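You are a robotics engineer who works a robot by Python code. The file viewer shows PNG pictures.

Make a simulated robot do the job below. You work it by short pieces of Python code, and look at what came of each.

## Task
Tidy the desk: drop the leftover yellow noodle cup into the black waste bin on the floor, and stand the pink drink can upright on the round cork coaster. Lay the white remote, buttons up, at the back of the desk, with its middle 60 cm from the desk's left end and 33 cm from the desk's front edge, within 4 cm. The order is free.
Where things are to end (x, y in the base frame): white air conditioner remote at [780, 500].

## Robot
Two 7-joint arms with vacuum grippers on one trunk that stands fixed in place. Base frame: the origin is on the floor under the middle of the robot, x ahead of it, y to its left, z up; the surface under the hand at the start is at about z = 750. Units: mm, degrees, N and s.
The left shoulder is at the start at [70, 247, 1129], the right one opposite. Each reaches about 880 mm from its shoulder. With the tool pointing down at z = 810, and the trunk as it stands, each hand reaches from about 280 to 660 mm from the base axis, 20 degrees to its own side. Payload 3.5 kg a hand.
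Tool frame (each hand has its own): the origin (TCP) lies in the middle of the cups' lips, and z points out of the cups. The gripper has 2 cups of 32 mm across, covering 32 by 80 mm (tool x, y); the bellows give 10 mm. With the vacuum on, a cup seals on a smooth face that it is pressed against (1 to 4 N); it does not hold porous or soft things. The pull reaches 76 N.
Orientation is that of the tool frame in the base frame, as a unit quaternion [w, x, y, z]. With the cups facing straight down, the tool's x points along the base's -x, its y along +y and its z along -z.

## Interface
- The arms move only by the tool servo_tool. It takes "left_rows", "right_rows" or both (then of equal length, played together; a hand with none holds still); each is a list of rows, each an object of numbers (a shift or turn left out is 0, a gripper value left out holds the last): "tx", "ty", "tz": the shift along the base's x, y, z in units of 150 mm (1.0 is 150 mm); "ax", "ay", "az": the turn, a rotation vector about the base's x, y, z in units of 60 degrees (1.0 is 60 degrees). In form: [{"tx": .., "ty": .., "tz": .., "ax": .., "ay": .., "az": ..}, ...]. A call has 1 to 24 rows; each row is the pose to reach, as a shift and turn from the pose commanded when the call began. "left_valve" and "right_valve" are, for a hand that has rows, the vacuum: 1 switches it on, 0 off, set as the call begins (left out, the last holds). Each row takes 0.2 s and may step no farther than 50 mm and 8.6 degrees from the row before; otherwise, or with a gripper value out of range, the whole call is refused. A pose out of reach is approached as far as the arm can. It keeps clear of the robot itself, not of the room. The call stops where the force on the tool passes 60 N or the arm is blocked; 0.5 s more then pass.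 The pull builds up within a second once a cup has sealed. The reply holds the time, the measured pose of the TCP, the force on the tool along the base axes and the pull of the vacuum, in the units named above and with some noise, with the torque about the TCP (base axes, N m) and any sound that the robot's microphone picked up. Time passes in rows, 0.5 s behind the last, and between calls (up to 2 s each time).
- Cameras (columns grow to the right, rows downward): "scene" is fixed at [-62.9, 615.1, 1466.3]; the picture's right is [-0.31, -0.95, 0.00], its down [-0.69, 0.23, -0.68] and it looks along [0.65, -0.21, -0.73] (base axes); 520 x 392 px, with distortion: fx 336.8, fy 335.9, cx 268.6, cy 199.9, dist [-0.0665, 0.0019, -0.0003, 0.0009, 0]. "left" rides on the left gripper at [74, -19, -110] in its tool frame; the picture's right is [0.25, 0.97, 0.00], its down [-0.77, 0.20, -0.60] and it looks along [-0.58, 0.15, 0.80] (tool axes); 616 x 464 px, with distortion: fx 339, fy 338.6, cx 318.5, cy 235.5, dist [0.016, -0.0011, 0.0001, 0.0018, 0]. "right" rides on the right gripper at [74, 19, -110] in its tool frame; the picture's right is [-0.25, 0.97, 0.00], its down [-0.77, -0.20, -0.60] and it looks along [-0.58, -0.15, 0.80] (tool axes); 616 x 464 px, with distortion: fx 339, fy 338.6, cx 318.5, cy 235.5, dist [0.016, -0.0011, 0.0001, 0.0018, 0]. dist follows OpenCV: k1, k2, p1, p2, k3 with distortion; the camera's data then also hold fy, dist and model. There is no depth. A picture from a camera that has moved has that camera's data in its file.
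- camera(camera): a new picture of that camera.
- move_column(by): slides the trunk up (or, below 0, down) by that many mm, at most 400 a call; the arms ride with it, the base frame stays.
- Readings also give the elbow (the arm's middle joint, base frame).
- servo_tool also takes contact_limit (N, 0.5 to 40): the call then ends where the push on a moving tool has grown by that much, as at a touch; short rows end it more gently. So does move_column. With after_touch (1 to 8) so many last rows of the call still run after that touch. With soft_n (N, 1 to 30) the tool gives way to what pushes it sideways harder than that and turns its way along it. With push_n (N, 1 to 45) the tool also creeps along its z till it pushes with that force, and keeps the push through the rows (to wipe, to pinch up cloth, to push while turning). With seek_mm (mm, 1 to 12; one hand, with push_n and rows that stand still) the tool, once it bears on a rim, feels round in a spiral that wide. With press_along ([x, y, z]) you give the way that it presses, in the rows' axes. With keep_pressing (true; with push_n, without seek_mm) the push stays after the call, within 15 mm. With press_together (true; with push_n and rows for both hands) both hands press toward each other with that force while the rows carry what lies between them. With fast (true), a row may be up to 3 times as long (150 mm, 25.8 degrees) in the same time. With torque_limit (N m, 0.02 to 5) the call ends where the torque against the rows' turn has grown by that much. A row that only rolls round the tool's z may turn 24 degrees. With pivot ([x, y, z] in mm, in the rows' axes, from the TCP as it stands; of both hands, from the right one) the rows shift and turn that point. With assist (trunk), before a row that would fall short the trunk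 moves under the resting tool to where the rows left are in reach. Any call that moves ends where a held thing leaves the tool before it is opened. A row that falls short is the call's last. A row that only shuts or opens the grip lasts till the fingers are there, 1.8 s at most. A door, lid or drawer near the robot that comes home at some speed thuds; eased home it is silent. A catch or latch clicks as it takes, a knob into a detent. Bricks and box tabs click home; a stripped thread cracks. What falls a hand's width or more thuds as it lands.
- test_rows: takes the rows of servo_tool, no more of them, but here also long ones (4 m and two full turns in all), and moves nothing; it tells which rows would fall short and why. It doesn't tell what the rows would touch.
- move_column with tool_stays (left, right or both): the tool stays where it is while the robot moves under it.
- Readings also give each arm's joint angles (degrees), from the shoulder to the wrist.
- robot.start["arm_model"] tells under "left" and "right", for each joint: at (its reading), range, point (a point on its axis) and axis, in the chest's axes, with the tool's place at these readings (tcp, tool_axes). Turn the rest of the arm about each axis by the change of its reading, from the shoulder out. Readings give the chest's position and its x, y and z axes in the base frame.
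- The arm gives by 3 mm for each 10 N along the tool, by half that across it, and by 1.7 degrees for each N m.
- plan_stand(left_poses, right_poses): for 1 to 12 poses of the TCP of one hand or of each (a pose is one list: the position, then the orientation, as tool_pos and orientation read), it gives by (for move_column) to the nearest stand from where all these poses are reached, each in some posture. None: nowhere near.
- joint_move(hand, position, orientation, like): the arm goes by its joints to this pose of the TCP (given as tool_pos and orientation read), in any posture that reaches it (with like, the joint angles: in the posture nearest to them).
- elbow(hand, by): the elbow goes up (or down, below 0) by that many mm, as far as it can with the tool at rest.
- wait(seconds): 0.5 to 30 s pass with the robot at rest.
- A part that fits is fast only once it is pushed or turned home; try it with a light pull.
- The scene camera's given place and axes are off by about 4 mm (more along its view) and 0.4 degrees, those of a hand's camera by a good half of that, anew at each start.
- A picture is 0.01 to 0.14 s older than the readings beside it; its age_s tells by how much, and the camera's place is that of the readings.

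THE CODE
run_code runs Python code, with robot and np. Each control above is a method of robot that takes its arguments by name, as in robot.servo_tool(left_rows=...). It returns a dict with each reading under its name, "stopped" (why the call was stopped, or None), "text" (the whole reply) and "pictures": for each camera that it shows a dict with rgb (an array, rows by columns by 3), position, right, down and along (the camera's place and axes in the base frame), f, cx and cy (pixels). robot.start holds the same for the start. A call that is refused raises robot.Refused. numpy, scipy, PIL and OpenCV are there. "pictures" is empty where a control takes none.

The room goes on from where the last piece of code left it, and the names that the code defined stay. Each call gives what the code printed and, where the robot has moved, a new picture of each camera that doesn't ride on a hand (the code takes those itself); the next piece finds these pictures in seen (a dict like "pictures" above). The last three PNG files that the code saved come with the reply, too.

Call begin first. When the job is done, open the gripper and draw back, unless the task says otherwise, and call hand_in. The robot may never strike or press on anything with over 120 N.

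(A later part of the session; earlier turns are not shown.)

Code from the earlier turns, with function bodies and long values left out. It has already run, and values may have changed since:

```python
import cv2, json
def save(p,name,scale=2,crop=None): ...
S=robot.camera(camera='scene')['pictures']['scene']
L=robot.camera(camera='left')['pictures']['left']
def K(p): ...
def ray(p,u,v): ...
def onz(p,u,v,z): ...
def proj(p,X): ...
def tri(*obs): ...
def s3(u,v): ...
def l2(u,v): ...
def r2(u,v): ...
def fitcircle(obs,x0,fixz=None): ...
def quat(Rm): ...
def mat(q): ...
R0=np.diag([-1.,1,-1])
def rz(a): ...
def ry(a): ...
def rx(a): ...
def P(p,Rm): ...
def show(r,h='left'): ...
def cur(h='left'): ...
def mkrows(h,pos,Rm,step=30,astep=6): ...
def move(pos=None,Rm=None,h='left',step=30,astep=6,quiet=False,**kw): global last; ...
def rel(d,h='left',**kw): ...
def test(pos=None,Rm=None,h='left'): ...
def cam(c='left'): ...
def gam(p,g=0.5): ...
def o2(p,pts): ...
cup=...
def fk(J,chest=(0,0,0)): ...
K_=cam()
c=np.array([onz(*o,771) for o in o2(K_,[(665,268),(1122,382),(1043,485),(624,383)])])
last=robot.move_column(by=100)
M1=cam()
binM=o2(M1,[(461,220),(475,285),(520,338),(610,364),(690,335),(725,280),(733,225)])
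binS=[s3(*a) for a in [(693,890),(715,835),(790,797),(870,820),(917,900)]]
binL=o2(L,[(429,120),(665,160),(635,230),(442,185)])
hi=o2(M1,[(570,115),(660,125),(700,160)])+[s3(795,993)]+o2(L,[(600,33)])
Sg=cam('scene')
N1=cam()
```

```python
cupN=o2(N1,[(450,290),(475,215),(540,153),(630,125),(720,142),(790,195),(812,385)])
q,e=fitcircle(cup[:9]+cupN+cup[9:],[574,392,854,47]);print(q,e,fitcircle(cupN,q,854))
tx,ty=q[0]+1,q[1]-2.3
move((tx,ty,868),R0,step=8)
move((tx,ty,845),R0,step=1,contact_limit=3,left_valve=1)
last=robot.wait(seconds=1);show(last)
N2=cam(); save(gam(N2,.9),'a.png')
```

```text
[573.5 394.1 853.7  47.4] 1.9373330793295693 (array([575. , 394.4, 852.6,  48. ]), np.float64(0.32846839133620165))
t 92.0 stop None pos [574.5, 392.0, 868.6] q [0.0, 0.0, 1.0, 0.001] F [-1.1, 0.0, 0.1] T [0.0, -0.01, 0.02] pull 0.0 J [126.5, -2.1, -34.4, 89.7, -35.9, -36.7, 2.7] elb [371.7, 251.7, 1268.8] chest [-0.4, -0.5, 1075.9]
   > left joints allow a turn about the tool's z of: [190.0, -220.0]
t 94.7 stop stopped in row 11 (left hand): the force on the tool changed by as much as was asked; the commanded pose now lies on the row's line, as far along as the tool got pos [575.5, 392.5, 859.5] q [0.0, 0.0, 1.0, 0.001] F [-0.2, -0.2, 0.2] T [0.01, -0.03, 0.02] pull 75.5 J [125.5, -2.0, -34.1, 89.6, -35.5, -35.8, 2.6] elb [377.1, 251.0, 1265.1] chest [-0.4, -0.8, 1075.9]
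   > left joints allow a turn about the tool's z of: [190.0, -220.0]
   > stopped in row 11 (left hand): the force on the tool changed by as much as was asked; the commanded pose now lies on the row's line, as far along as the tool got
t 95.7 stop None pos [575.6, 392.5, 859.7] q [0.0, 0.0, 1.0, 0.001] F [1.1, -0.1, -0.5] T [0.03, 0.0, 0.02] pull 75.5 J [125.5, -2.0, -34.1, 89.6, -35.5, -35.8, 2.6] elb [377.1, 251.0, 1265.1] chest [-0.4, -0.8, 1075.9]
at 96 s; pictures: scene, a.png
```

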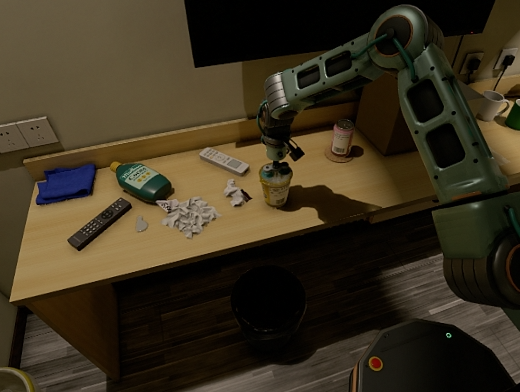

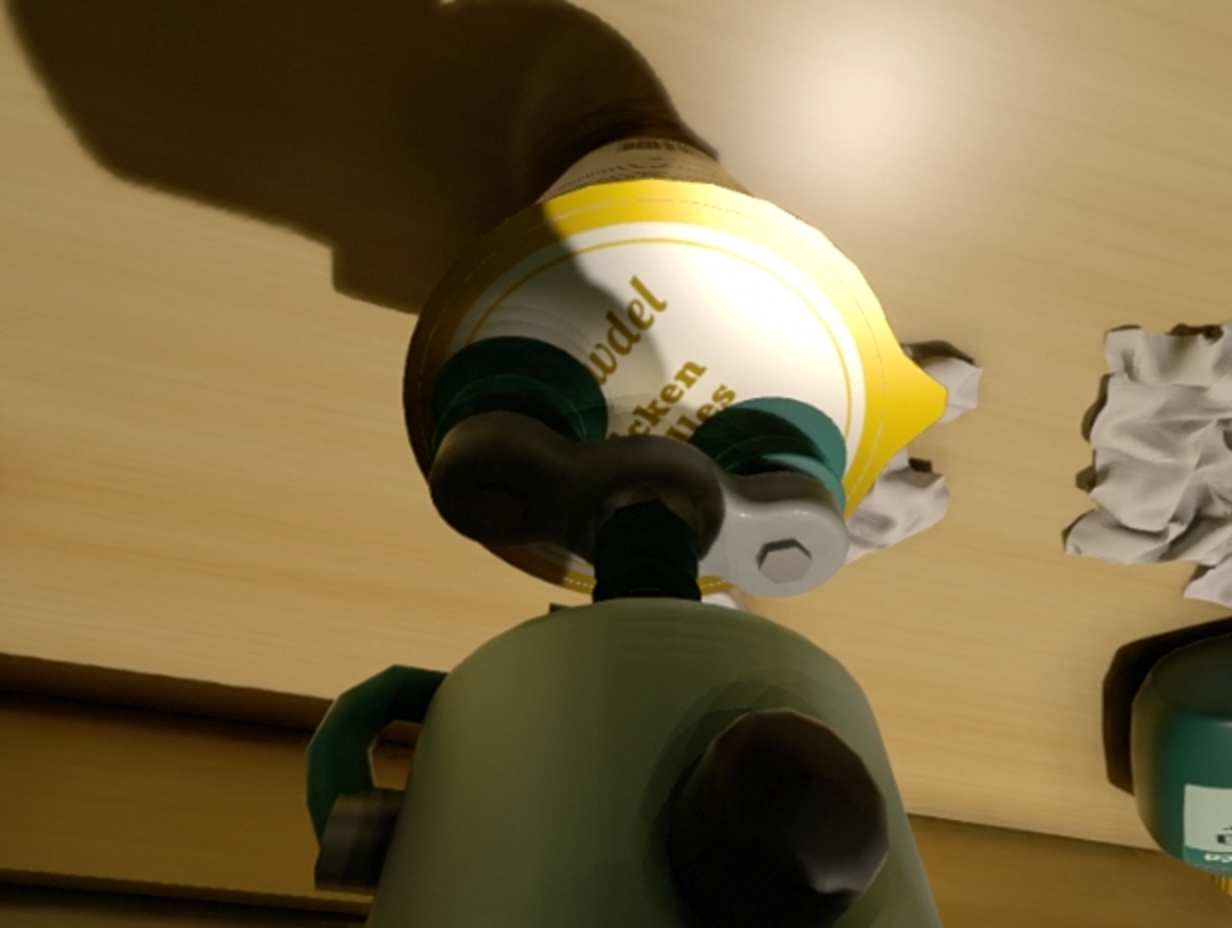

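```python
rel((0,0,12),step=3)
rel((0,0,40),step=8)
last=robot.wait(seconds=1);show(last)
S2=cam('scene'); save(gam(S2,.7),'s.png',6,(200,110,360,230))
```

```text
t 96.9 stop None pos [576.2, 393.7, 871.3] q [0.0, 0.0, 1.0, 0.001] F [0.0, 0.2, -1.4] T [0.0, -0.01, 0.03] pull 75.5 J [126.8, -2.1, -34.3, 89.6, -35.9, -37.1, 2.7] elb [371.6, 253.1, 1269.3] chest [-0.4, -0.8, 1075.9]
   > left joints allow a turn about the tool's z of: [190.0, -220.0]
t 98.3 stop None pos [575.5, 392.6, 911.1] q [-0.002, 0.001, 1.0, -0.003] F [-0.3, 0.0, -1.0] T [-0.04, 0.0, 0.01] pull 75.9 J [131.1, -1.9, -34.6, 89.4, -37.1, -41.7, 3.2] elb [355.3, 252.6, 1293.7] chest [-0.4, -0.7, 1075.9]
   > left joints allow a turn about the tool's z of: [190.0, -220.0]
t 99.3 stop None pos [575.5, 392.4, 911.1] q [-0.002, 0.001, 1.0, -0.003] F [-0.6, -0.3, -1.1] T [-0.02, -0.01, 0.01] pull 75.8 J [131.1, -1.9, -34.6, 89.4, -37.1, -41.7, 3.2] elb [355.3, 252.6, 1293.7] chest [-0.4, -0.8, 1075.9]
at 99 s; pictures: scene, s.png
```

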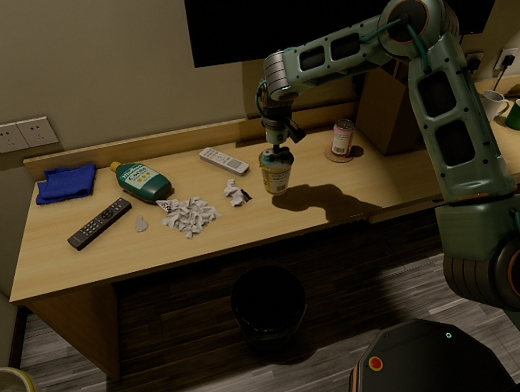

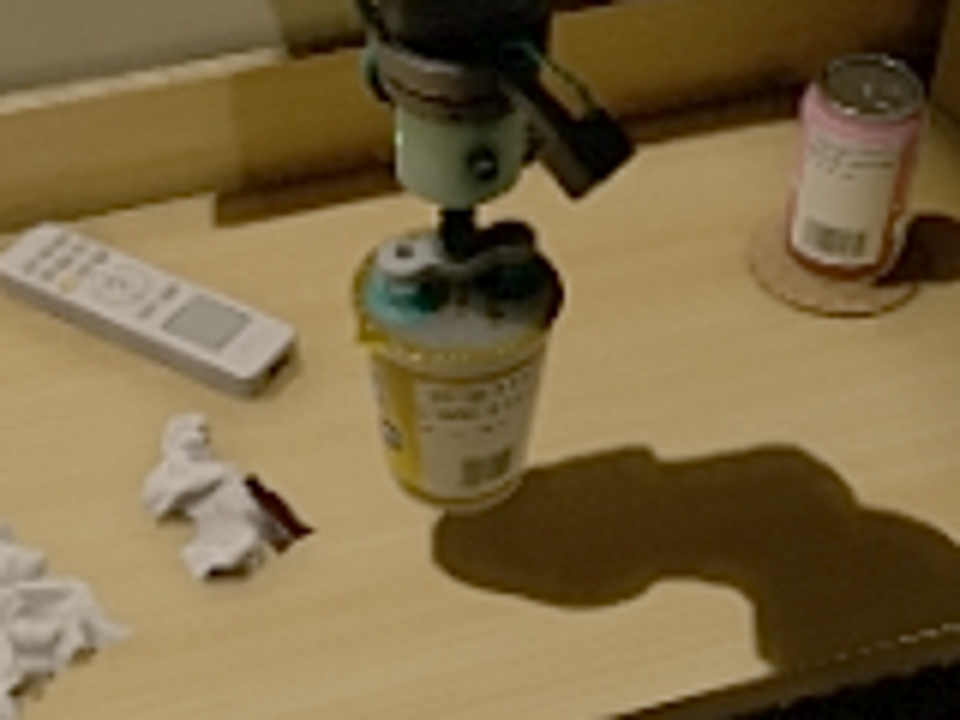

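```python
test((335,436,905),R0)
move((335,436,905),R0,step=15)
print(fk(last['left_joint angles'],last['chest position'])[0]); show(last,'right')
last=robot.move_column(by=-220,contact_limit=10);show(last);show(last,'right')
Rp=cam('right');save(gam(Rp,.6),'b.png',1.5)
```

```text
every row is in reach
t 103.1 stop None pos [334.7, 435.9, 905.1] q [0.002, 0.0, 1.0, 0.001] F [0.7, -0.1, -1.2] T [0.04, 0.0, 0.02] pull 75.2 J [142.6, -5.6, -55.0, 134.4, -35.6, -21.3, -32.6] elb [299.9, 235.6, 1348.3] chest [-0.6, -0.8, 1076.0]
   > left joints allow a turn about the tool's z of: [140.0, -200.0]
[[  69.3  173.2 1076.1]
 [  69.3  245.7 1076.1]
 [ 134.1  235.3 1160.8]
 [ 300.9  236.2 1349.7]
 [ 309.3  418.4 1167.4]
 [ 333.1  433.7 1095.1]
 [ 333.3  433.8 1040.1]
 [ 333.6  434.   905.1]]
t 103.1 stop None pos [312.4, -186.0, 1000.9] q [0.0, -0.001, 1.0, 0.0] F [0.2, 0.6, -0.7] T [-0.01, 0.0, 0.0] pull 0.1 J [170.0, 24.2, 38.3, 143.7, 32.9, -38.7, 15.8] elb [154.5, -378.2, 1401.7] chest [-0.6, -0.8, 1076.0]
   > left joints allow a turn about the tool's z of: [140.0, -200.0]
t 117.4 stop None pos [335.1, 435.2, 685.3] q [0.002, 0.0, 1.0, 0.002] F [-0.3, -0.3, -0.5] T [-0.04, 0.0, 0.0] pull 74.9 J [142.1, -5.8, -55.2, 134.3, -36.2, -21.0, -32.4] elb [305.8, 234.7, 1128.9] chest [-0.4, -0.9, 857.3]
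t 117.4 stop None pos [314.0, -187.5, 780.9] q [0.0, -0.001, 1.0, 0.0] F [-0.2, 0.4, -0.4] T [-0.01, -0.01, -0.01] pull 0.0 J [170.0, 24.2, 38.1, 143.7, 32.9, -38.5, 15.7] elb [151.7, -374.7, 1182.1] chest [-0.4, -0.9, 857.3]
at 117 s; pictures: scene, b.png
```

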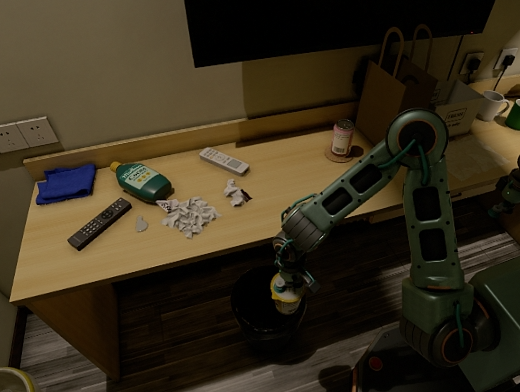

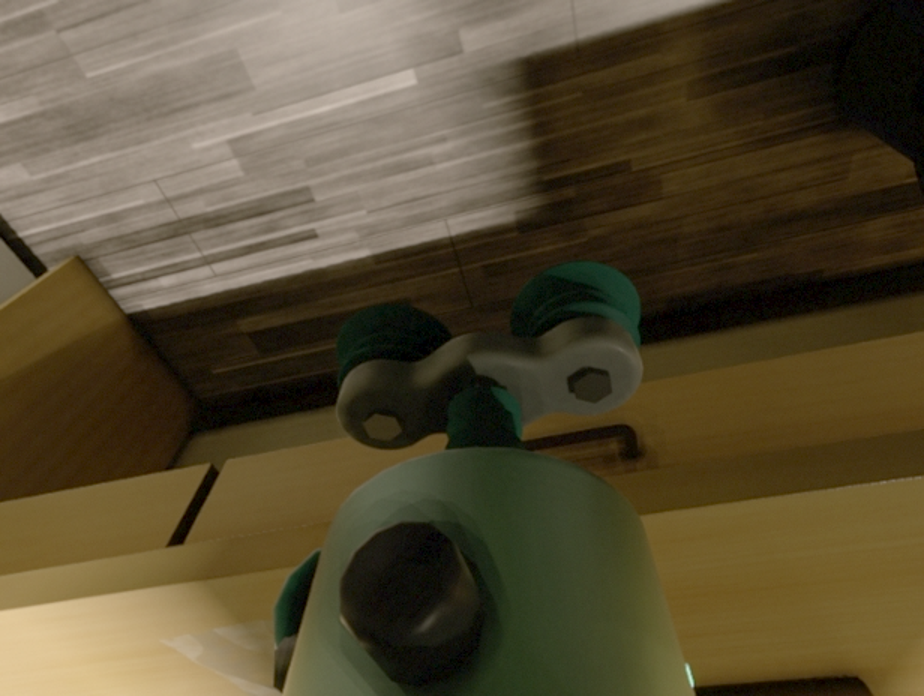

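```python
last=robot.move_column(by=-230,contact_limit=10);show(last);show(last,'right')
O1=cam(); save(gam(O1,.45),'a.png')
S2=cam('scene'); save(gam(S2,.5),'s.png',4,(180,170,520,392))
test((440,436,440),R0); test((500,436,300),R0)
```

```text
t 132.4 stop None pos [335.4, 435.3, 454.7] q [0.001, 0.0, 1.0, 0.001] F [0.2, 0.3, -0.7] T [0.0, -0.01, -0.02] pull 75.2 J [142.1, -5.6, -55.2, 134.3, -36.0, -21.0, -32.6] elb [305.1, 239.6, 898.9] chest [0.1, -1.3, 628.9]
t 132.4 stop None pos [312.9, -186.3, 551.4] q [0.0, -0.001, 1.0, 0.0] F [0.0, 0.6, -0.3] T [0.01, -0.01, -0.03] pull 0.1 J [169.9, 24.1, 38.2, 143.8, 32.8, -38.3, 15.8] elb [149.8, -376.5, 953.3] chest [0.1, -1.3, 628.9]
every row is in reach
every row is in reach
at 132 s; pictures: scene, a.png, s.png
```

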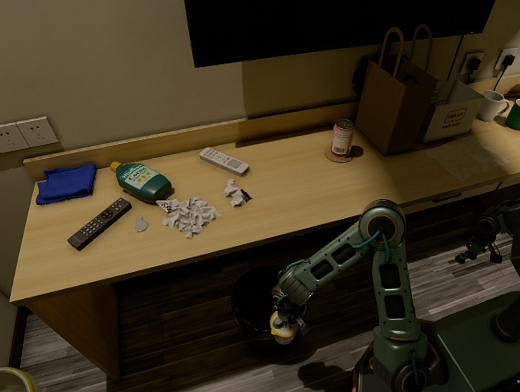

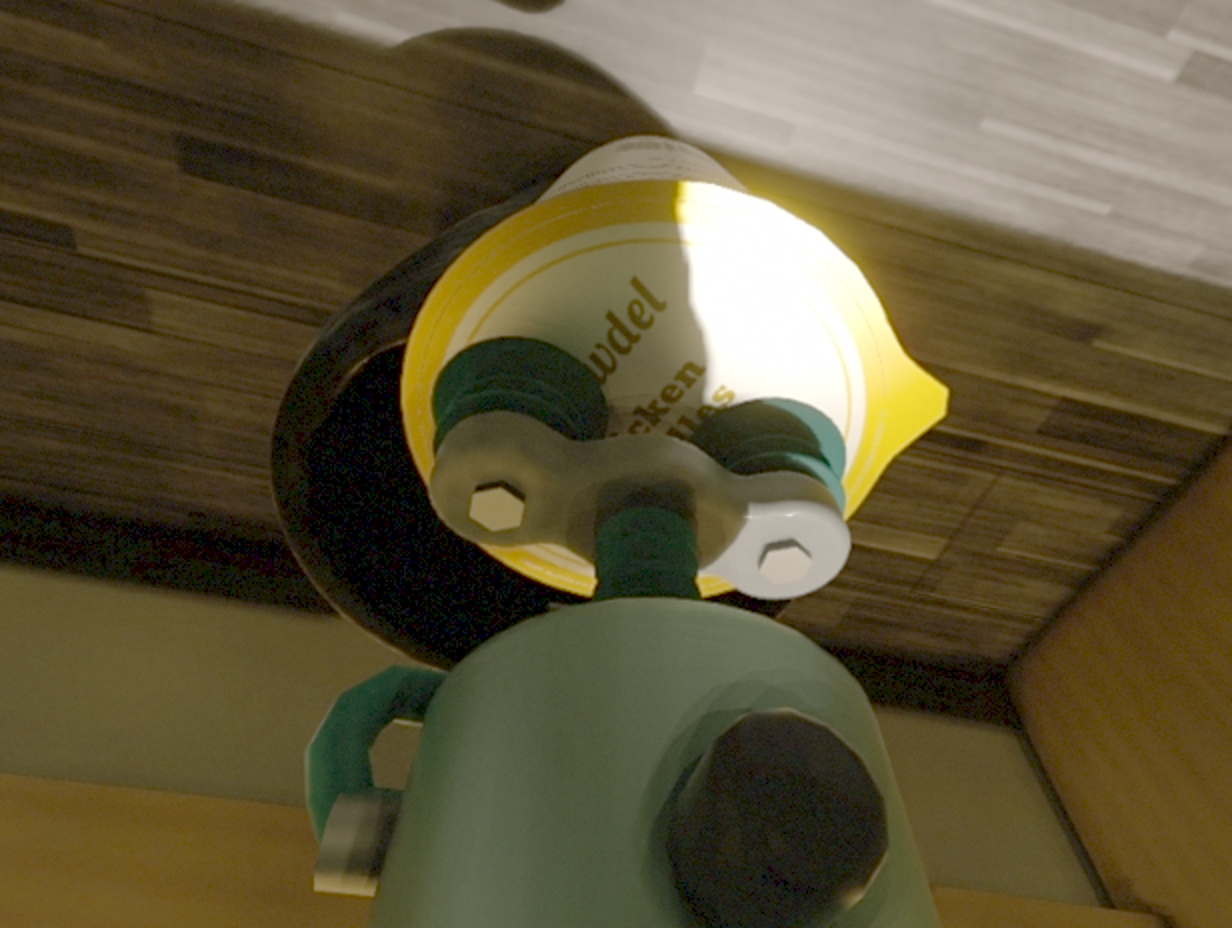

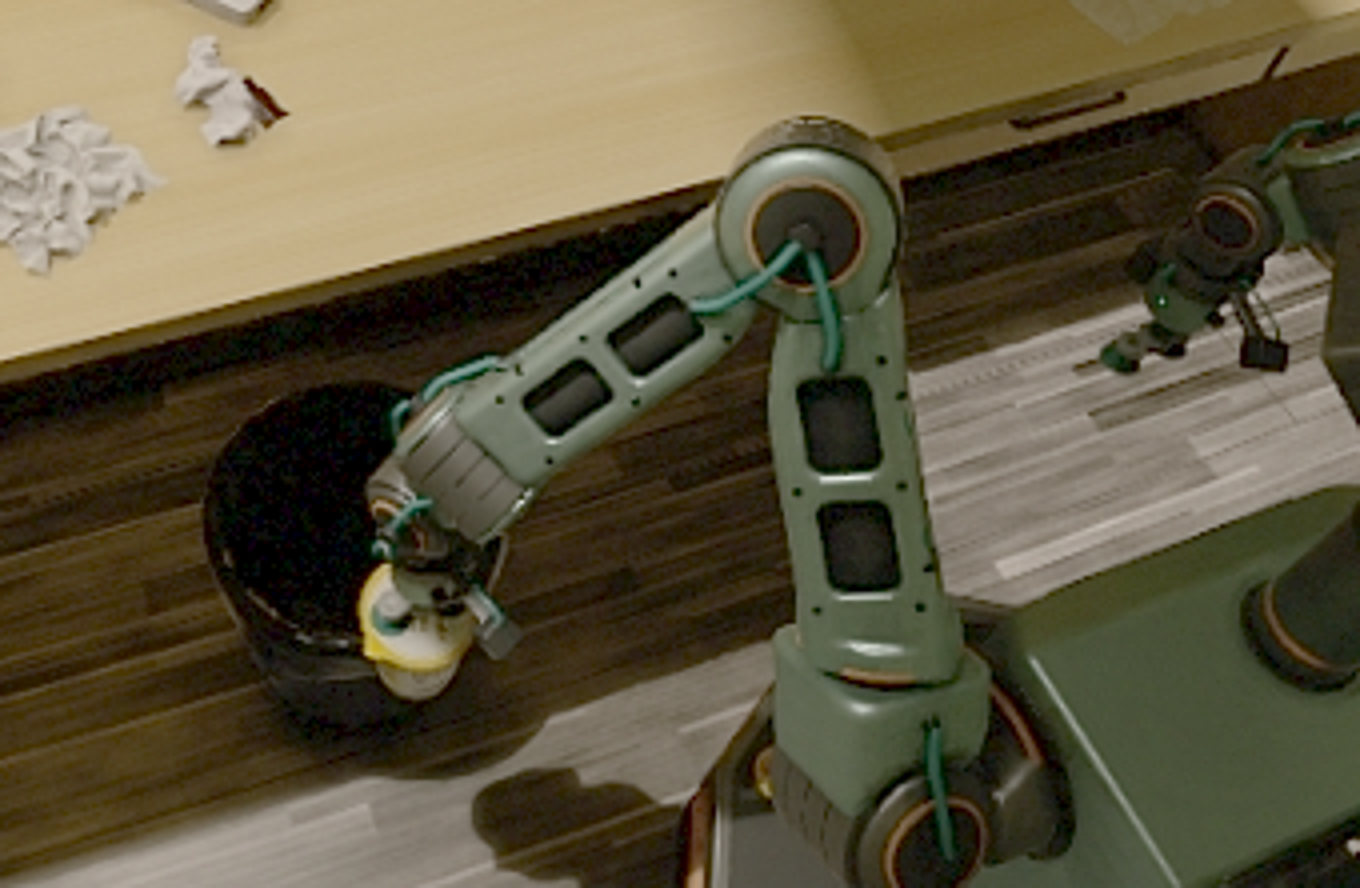

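```python
binO=o2(O1,[(271,460),(280,530),(320,595),(380,640),(440,668),(790,603)])
print(fitcircle(binM+binS+binL+binO,[490,435,300,130]))
print(fitcircle(binM[1:-1]+binS[1:-1]+binO[1:],[490,435,300,130]))
def clear(r=None):
    r=r or last
    p,_=fk(r['left_joint angles'],r['chest position']);best=(1e9,None)
    for i in range(2,7):
        for t in np.linspace(0,1,21):
            q=p[i]+(p[i+1]-p[i])*t
            d=np.hypot(max(449-q[0],0),max(726-q[2],q[2]-750,0))
            if d<best[0]: best=(round(d,1),i,q)
    print('axis to desk',best,'elbow',p[3],'wrist',p[5])
clear()
last=robot.move_column(by=-90,tool_stays='left');show(last);show(last,'right');clear()
```

```text
(array([499.7, 435.2, 306.9, 140.1]), np.float64(7.7929582701308675))
(array([499.2, 435.5, 306.9, 140.5]), np.float64(7.679087209527211))
axis to desk (np.float64(133.8), 4, array([321.2, 425.3, 686.3])) elbow [303.9 235.7 900.6] wrist [334.2 433.6 646.4]
t 134.5 stop None pos [335.7, 435.7, 454.9] q [0.001, 0.0, 1.0, 0.001] F [0.8, 0.2, -0.8] T [0.02, -0.01, 0.03] pull 75.4 J [153.0, -11.8, -60.1, 130.9, -37.8, -37.8, -30.6] elb [244.0, 201.1, 848.7] chest [-0.3, -0.0, 538.6]
t 134.5 stop None pos [312.9, -185.1, 461.5] q [0.0, -0.001, 1.0, 0.0] F [-0.5, -0.6, -0.7] T [0.04, 0.0, -0.01] pull 0.0 J [169.9, 24.2, 38.3, 143.8, 32.9, -38.4, 15.8] elb [151.8, -374.0, 862.6] chest [-0.3, -0.0, 538.6]
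axis to desk (np.float64(139.9), 5, array([333.8, 435.1, 646.6])) elbow [244.6 199.8 848.2] wrist [333.8 435.1 646.6]
at 134 s; pictures: scene
```

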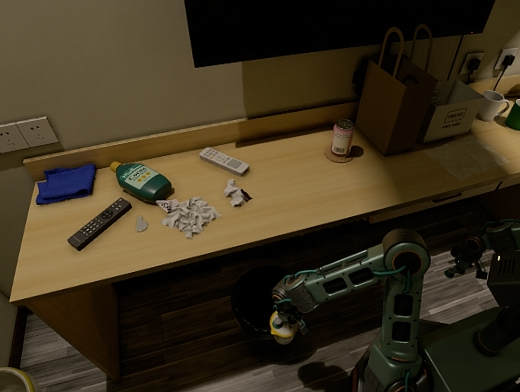

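```python
move((390,436,438),R0,step=10,contact_limit=5);clear()
move((425,436,436),R0,step=10,contact_limit=5);clear()
O2=cam(); save(gam(O2,.45),'a.png')
S2=cam('scene'); save(gam(S2,.5),'s.png',4,(180,170,520,392))
```

```text
t 137.3 stop None pos [389.5, 435.8, 437.3] q [0.002, 0.001, 1.0, 0.001] F [-0.2, -0.4, -1.0] T [0.0, 0.01, -0.02] pull 75.5 J [148.7, -9.0, -53.6, 122.9, -38.4, -36.6, -22.1] elb [271.1, 215.4, 832.9] chest [-0.3, -0.0, 538.6]
   > left joints allow a turn about the tool's z of: [150.0, -200.0]
axis to desk (np.float64(104.4), 4, array([362.7, 424.3, 667.3])) elbow [270.7 215.3 834. ] wrist [388.6 434.8 630. ]
t 139.1 stop None pos [424.7, 436.5, 437.2] q [0.001, 0.0, 1.0, 0.001] F [0.0, 0.1, -0.9] T [-0.03, -0.05, -0.04] pull 75.3 J [146.6, -7.2, -50.3, 116.6, -38.6, -38.2, -17.0] elb [281.6, 226.4, 825.5] chest [-0.3, -0.0, 538.6]
   > left joints allow a turn about the tool's z of: [160.0, -200.0]
axis to desk (np.float64(79.4), 4, array([384.8, 423.8, 679.3])) elbow [282.9 225.4 826.2] wrist [423.8 435.8 627.5]
at 139 s; pictures: scene, a.png, s.png
```

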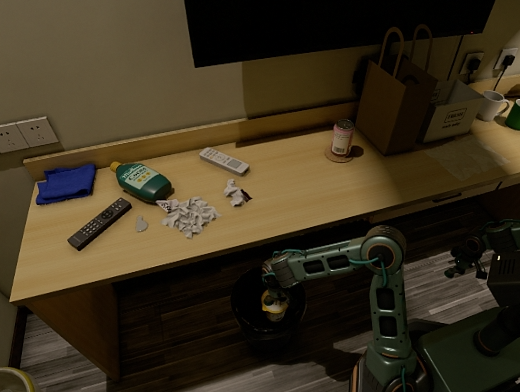

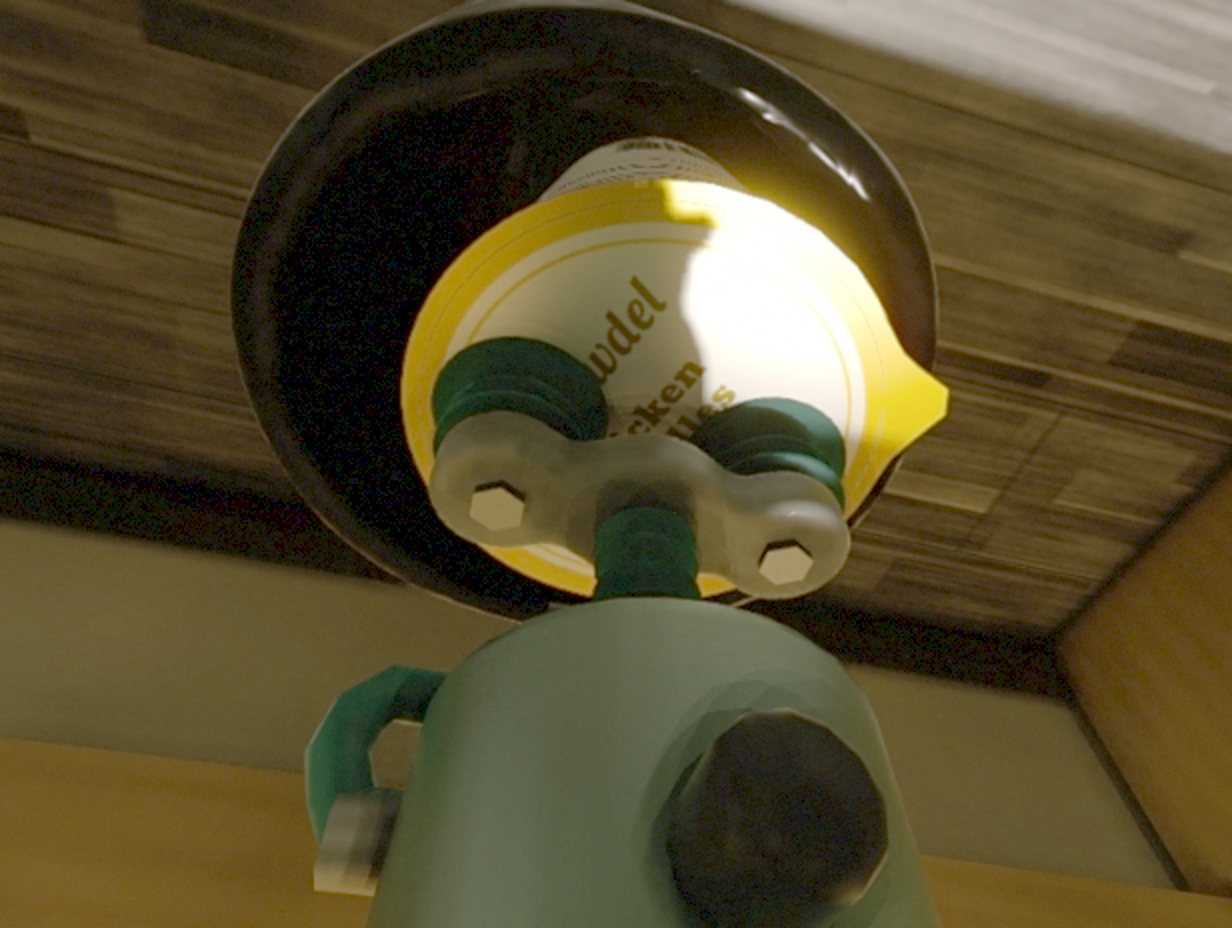

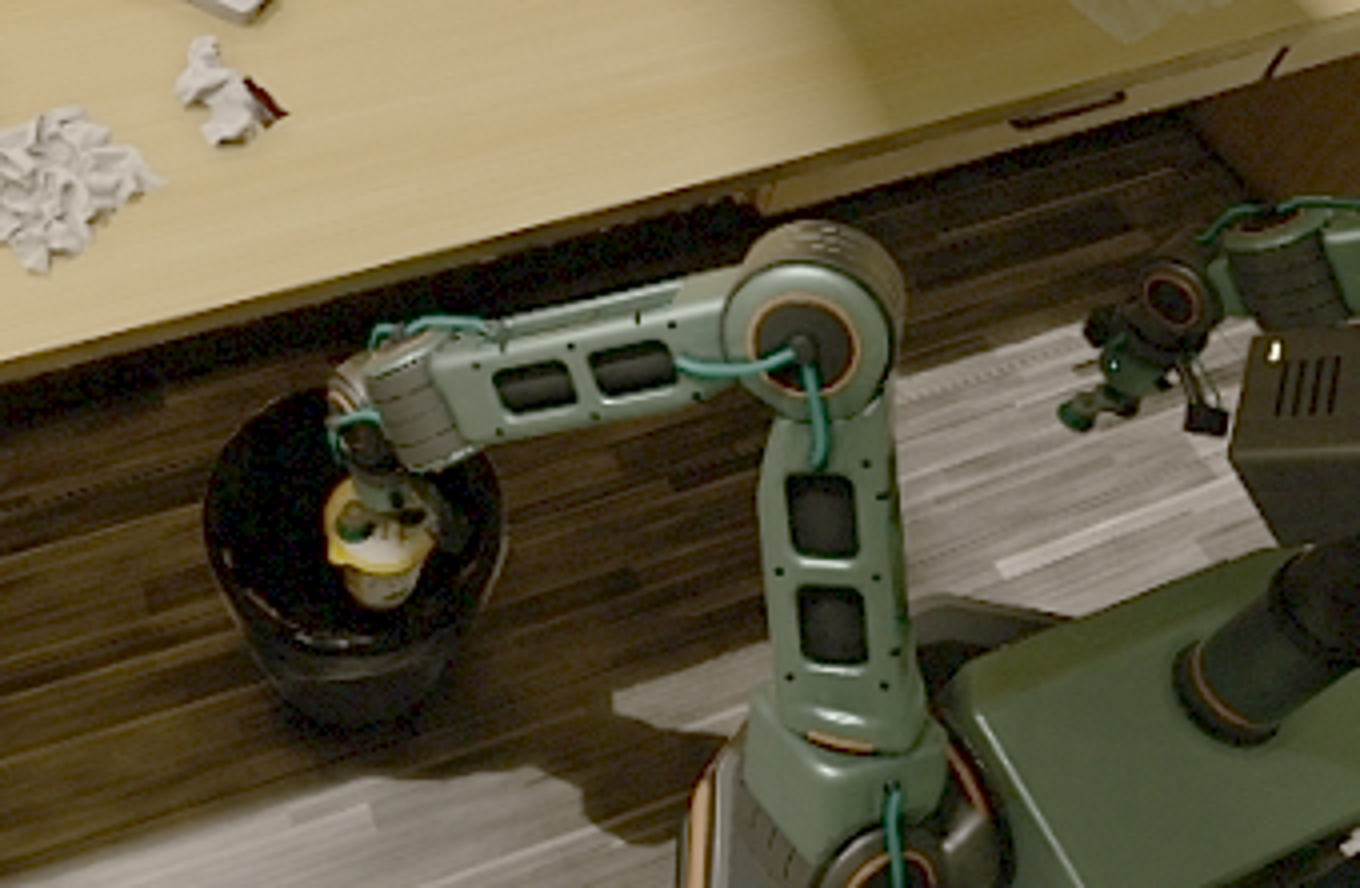

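```python
print('inner rim',[onz(*o,305) for o in o2(O2,[(600,80),(480,95),(720,105)])])
for p in [(438,436,412),(455,436,380),(475,436,345),(500,436,300)]:
    move(p,R0,step=8,contact_limit=4);clear()
    if last['stopped']: break
O3=cam(); save(gam(O3,.45),'a.png')
S2=cam('scene'); save(gam(S2,.5),'s.png',4,(180,170,520,392))
```

```text
inner rim [array([385. , 414.4, 305. ]), array([398.5, 379. , 305. ]), array([382.2, 452.6, 305. ])]
t 140.7 stop None pos [437.9, 434.9, 411.2] q [-0.001, 0.0, 1.0, -0.002] F [0.4, -0.6, -0.4] T [-0.01, 0.02, -0.02] pull 75.7 J [143.3, -5.5, -48.2, 115.0, -38.0, -35.6, -15.9] elb [305.3, 236.1, 812.8] chest [-0.3, -0.0, 538.6]
   > left joints allow a turn about the tool's z of: [160.0, -200.0]
axis to desk (np.float64(78.9), 3, array([384.5, 406. , 680.6])) elbow [300.  235.3 813.2] wrist [437.3 436.9 602.5]
t 142.5 stop None pos [454.2, 435.7, 380.5] q [-0.001, 0.0, 1.0, 0.002] F [-0.5, -0.3, -0.8] T [-0.01, 0.0, 0.01] pull 75.7 J [139.0, -4.2, -45.6, 112.6, -36.7, -32.1, -14.3] elb [318.5, 242.2, 789.7] chest [-0.2, -0.0, 538.6]
   > left joints allow a turn about the tool's z of: [170.0, -200.0]
axis to desk (np.float64(74.6), 3, array([386.7, 369.9, 685. ])) elbow [320.9 242.5 794.6] wrist [455.1 434.9 572.3]
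t 144.6 stop None pos [476.9, 434.9, 345.0] q [-0.001, 0.0, 1.0, -0.003] F [0.2, 0.3, -0.8] T [0.0, -0.05, 0.03] pull 75.4 J [133.7, -2.2, -43.3, 108.4, -36.7, -29.8, -11.8] elb [344.1, 256.3, 763.9] chest [-0.1, -0.2, 536.0]
   > left joints allow a turn about the tool's z of: [170.0, -200.0]
axis to desk (np.float64(70.3), 3, array([386.7, 332.7, 693.3])) elbow [344.1 253.9 767. ] wrist [476.6 436.6 535.7]
t 147.1 stop None pos [500.2, 437.3, 298.9] q [0.001, 0.001, 1.0, 0.001] F [-0.8, -0.3, -1.3] T [0.0, -0.03, -0.02] pull 75.5 J [127.2, -0.1, -40.0, 103.3, -34.8, -26.5, -9.6] elb [368.7, 265.6, 733.0] chest [-0.1, -0.2, 535.9]
   > left joints allow a turn about the tool's z of: [180.0, -200.0]
axis to desk (np.float64(66.9), 3, array([392.8, 306.9, 689.7])) elbow [368.7 265.7 733.1] wrist [499.2 436.5 490.2]
at 147 s; pictures: scene, a.png, s.png
```

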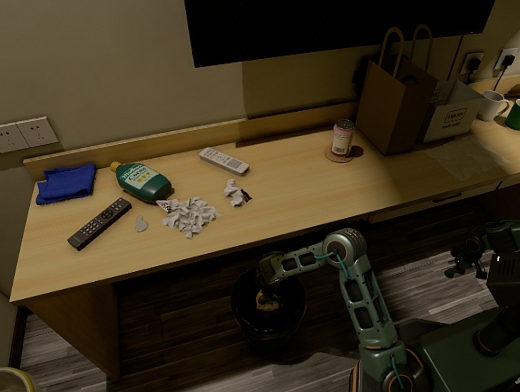

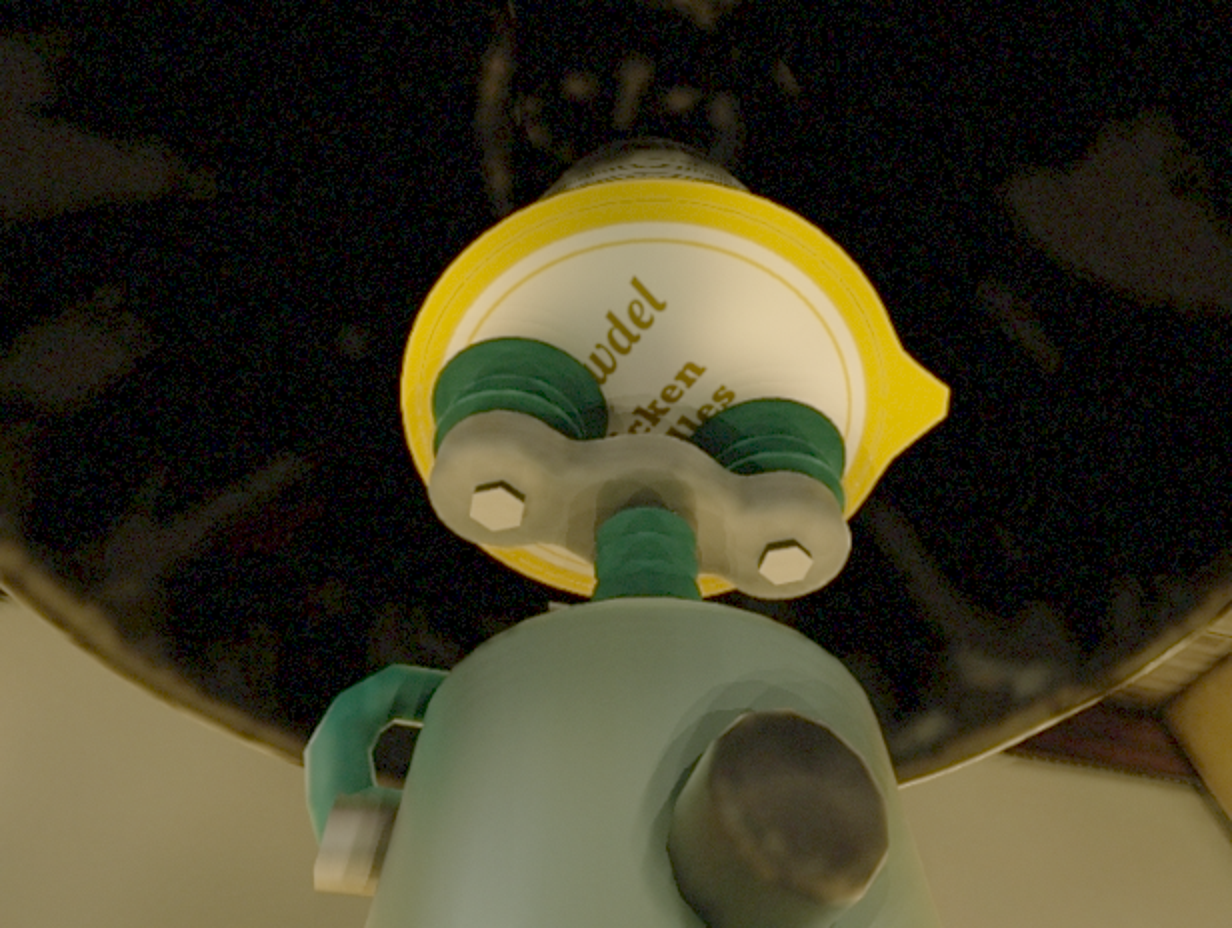

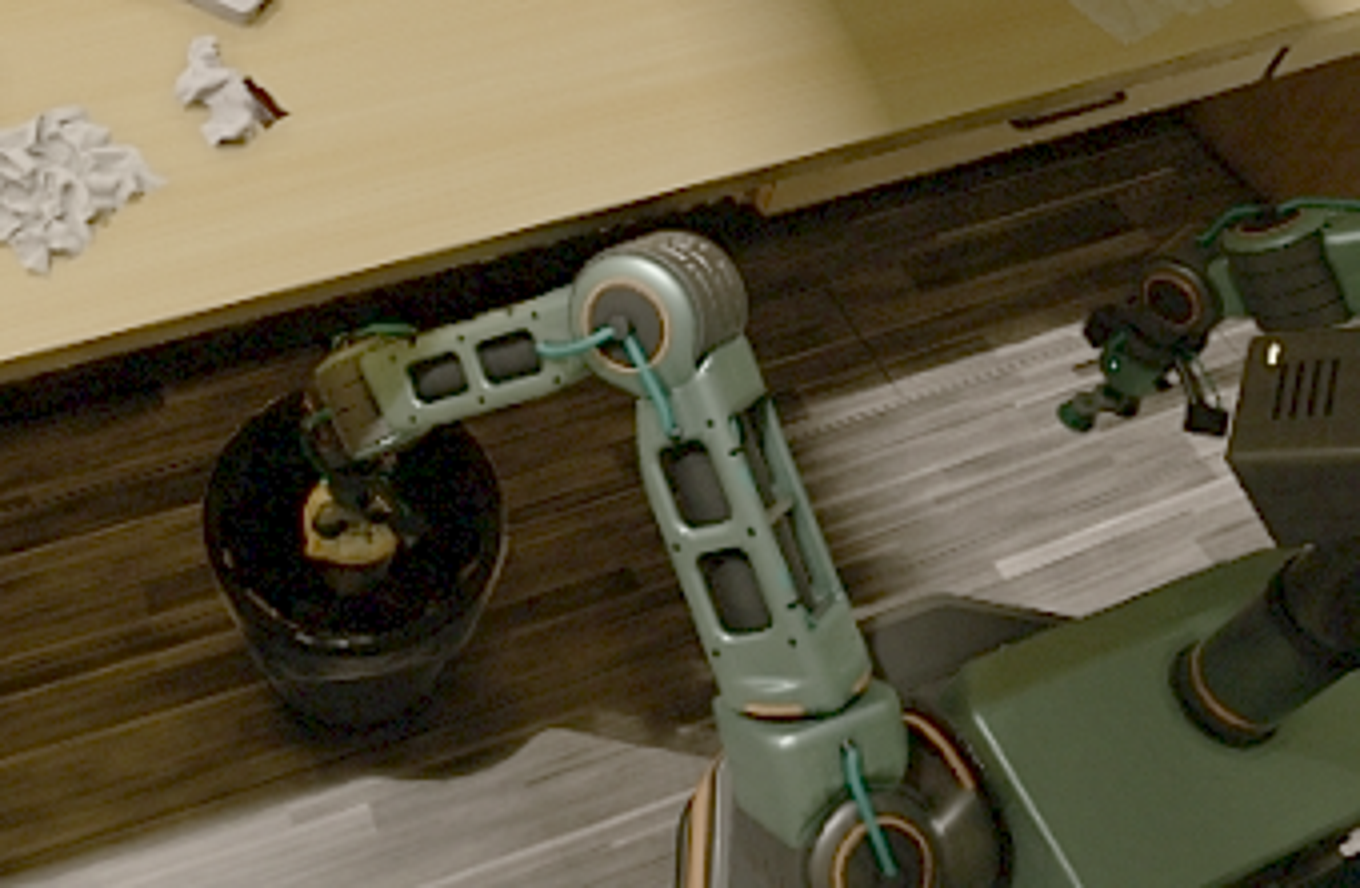

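```python
print(last['trunk travel left (down, up)'])
last=robot.move_column(by=-28,contact_limit=5);show(last);clear()
last=robot.servo_tool(left_rows=[{'tz':0}]*6,left_valve=0);show(last)
O4=cam(); save(gam(O4,.45),'a.png')
```

```text
[-32.0, 808.0]
t 149.5 stop None pos [499.4, 436.9, 272.8] q [0.001, 0.001, 1.0, 0.002] F [0.1, -0.4, -1.8] T [-0.01, 0.0, 0.01] pull 76.1 J [126.7, -0.2, -40.3, 103.2, -35.3, -26.3, -9.4] elb [371.3, 266.4, 704.8] chest [-0.7, -0.8, 510.9]
axis to desk (np.float64(79.3), 3, array([379.3, 281.2, 688.3])) elbow [369.8 264.6 705.6] wrist [498.4 436.2 462.7]
t 151.1 stop None pos [499.4, 436.9, 272.6] q [0.001, 0.001, 1.0, 0.002] F [0.9, 1.0, -0.8] T [0.01, -0.01, -0.02] pull 0.0 J [126.7, -0.2, -40.3, 103.2, -35.3, -26.3, -9.4] elb [369.4, 261.5, 705.4] chest [-0.6, -0.7, 510.9]
   > left joints allow a turn about the tool's z of: [180.0, -200.0]
at 151 s; pictures: scene, a.png
```

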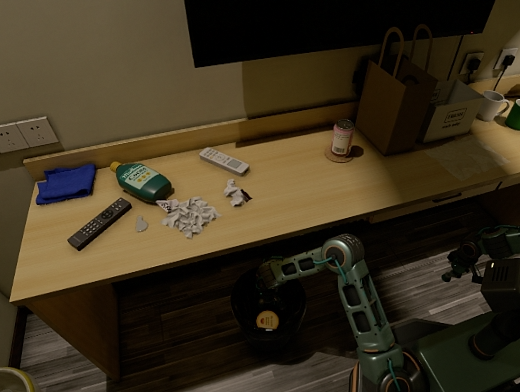

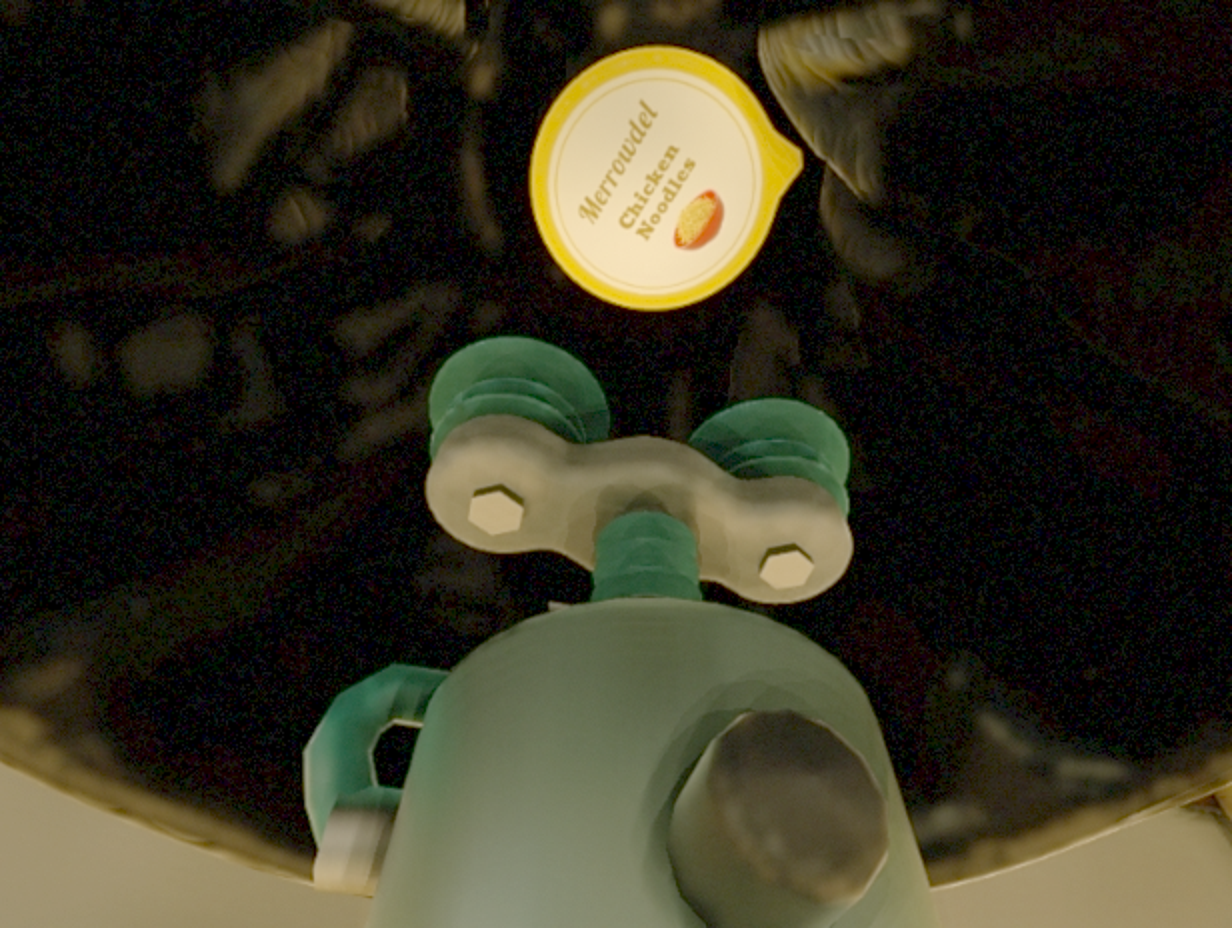

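```python
ok=True
for p in [(470,436,320),(435,436,365),(390,436,385),(335,436,385)]:
    move(p,R0,step=10,contact_limit=5);clear()
    if last['stopped']: ok=False;break
O5=cam(); save(gam(O5,.45),'a.png')
```

```text
t 153.9 stop None pos [469.5, 436.3, 319.7] q [0.001, 0.001, 1.0, 0.002] F [0.5, -0.4, 0.8] T [0.02, -0.01, -0.01] pull 0.1 J [133.9, -2.7, -43.8, 110.0, -36.4, -28.7, -12.8] elb [343.0, 251.2, 742.9] chest [-0.6, -0.7, 510.9]
   > left joints allow a turn about the tool's z of: [170.0, -200.0]
axis to desk (np.float64(85.4), 3, array([374. , 312.2, 685.2])) elbow [342.7 250.5 743. ] wrist [468.7 435.3 509.6]
t 156.6 stop None pos [434.9, 438.0, 363.7] q [0.001, -0.002, 1.0, -0.001] F [0.5, 0.7, 0.2] T [0.0, 0.01, 0.01] pull 0.0 J [141.1, -5.1, -47.8, 116.1, -37.3, -32.3, -16.4] elb [309.7, 238.2, 774.5] chest [-0.6, -0.7, 510.9]
   > left joints allow a turn about the tool's z of: [160.0, -200.0]
axis to desk (np.float64(98.1), 3, array([365.1, 358.7, 675.1])) elbow [310.2 237.  776.4] wrist [434.3 436.1 554.8]
t 159.0 stop None pos [391.0, 433.7, 386.6] q [0.001, -0.002, 1.0, -0.001] F [0.6, 0.4, -0.3] T [0.02, -0.02, 0.03] pull 0.0 J [146.0, -8.0, -52.6, 123.6, -38.0, -33.1, -22.1] elb [288.5, 219.2, 792.1] chest [0.6, 1.4, 508.0]
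   > left joints allow a turn about the tool's z of: [150.0, -200.0]
axis to desk (np.float64(122.6), 3, array([335.5, 370.7, 679.6])) elbow [285.8 222.6 793.7] wrist [391.3 436.1 576.5]
t 161.7 stop None pos [334.4, 437.0, 383.6] q [-0.004, 0.002, 1.0, 0.0] F [0.4, 0.0, 0.2] T [-0.02, 0.02, 0.01] pull 0.0 J [148.4, -8.8, -57.7, 132.7, -36.1, -30.6, -32.1] elb [271.2, 217.9, 805.2] chest [0.7, 1.4, 508.0]
   > left joints allow a turn about the tool's z of: [140.0, -200.0]
axis to desk (np.float64(159.3), 3, array([292.2, 347.8, 698. ])) elbow [271.8 219.2 803.5] wrist [336.2 437.9 574. ]
at 162 s; pictures: scene, a.png
```

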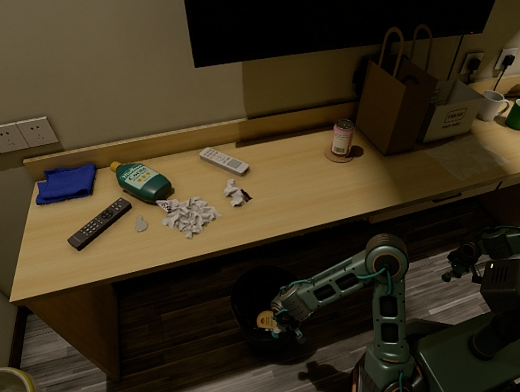

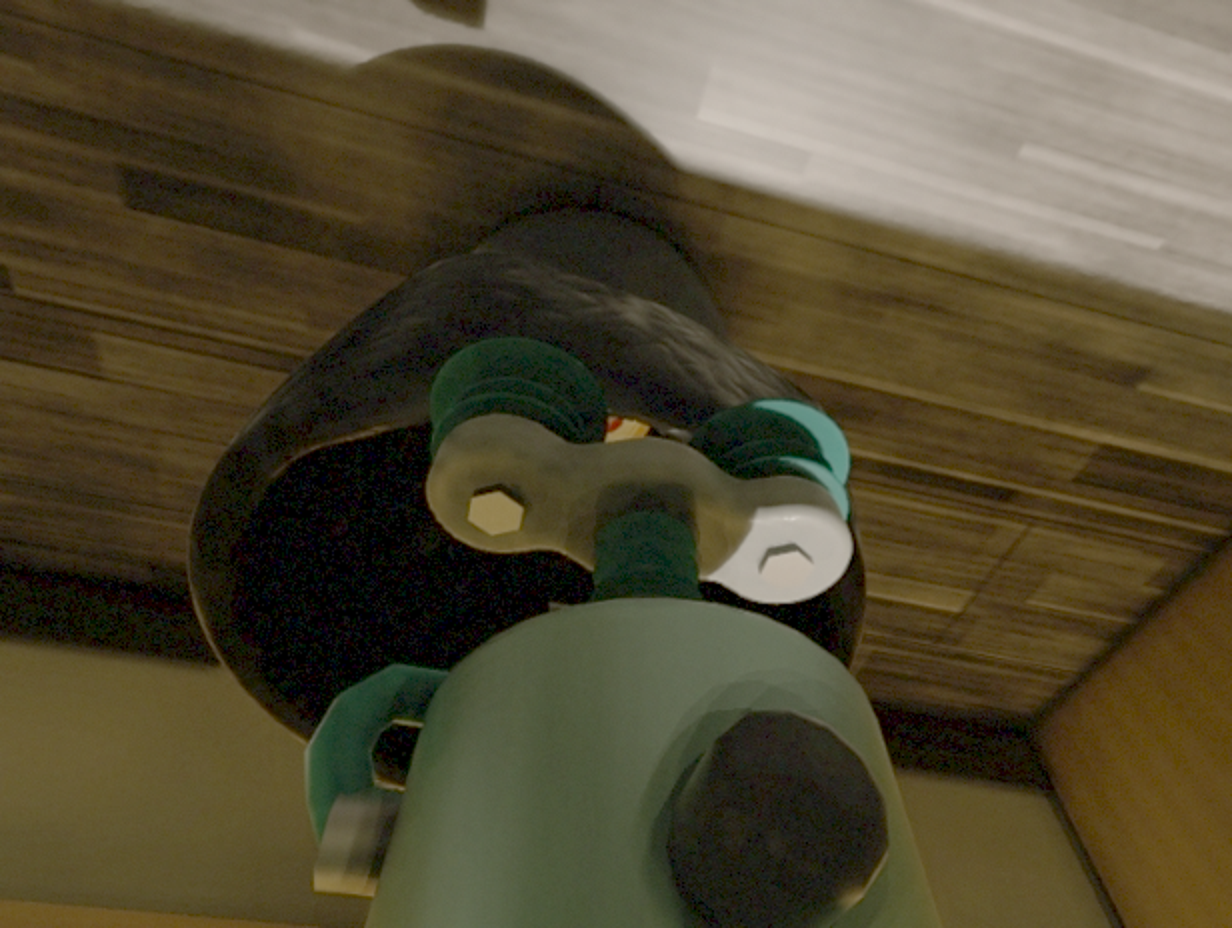

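```python
last=robot.move_column(by=320);show(last)
last=robot.move_column(by=300);show(last);show(last,'right')
Z=cam(); save(gam(Z,.7),'a.png')
SZ=cam('scene'); save(gam(SZ,.6),'s.png',3)
d=np.abs(cv2.GaussianBlur(SZ['rgb'],(3,3),0).astype(int)-cv2.GaussianBlur(S['rgb'],(3,3),0)).max(2)
save({'rgb':np.clip(d*4,0,255).astype(np.uint8)},'d.png',2)
```

```text
t 166.1 stop None pos [333.7, 437.3, 703.0] q [-0.004, 0.002, 1.0, 0.0] F [0.6, 0.6, -0.1] T [-0.02, -0.03, 0.02] pull 0.0 J [148.2, -9.1, -58.2, 132.6, -36.6, -30.9, -32.0] elb [272.0, 213.4, 1119.4] chest [0.9, 0.3, 825.6]
t 170.3 stop None pos [333.1, 435.2, 1004.2] q [-0.004, 0.002, 1.0, 0.001] F [0.0, 0.2, -0.2] T [0.01, -0.02, -0.03] pull 0.1 J [148.2, -9.1, -58.1, 132.6, -36.6, -30.8, -31.9] elb [272.1, 216.8, 1420.6] chest [-0.0, -0.7, 1125.6]
t 170.3 stop None pos [313.6, -185.3, 1052.5] q [0.0, -0.001, 1.0, 0.0] F [-0.1, -0.6, 0.0] T [0.01, -0.02, 0.0] pull 0.0 J [170.2, 24.2, 38.2, 143.6, 32.9, -38.9, 15.7] elb [149.5, -378.2, 1450.6] chest [-0.0, -0.7, 1125.6]
at 170 s; pictures: scene, a.png, s.png, d.png
```

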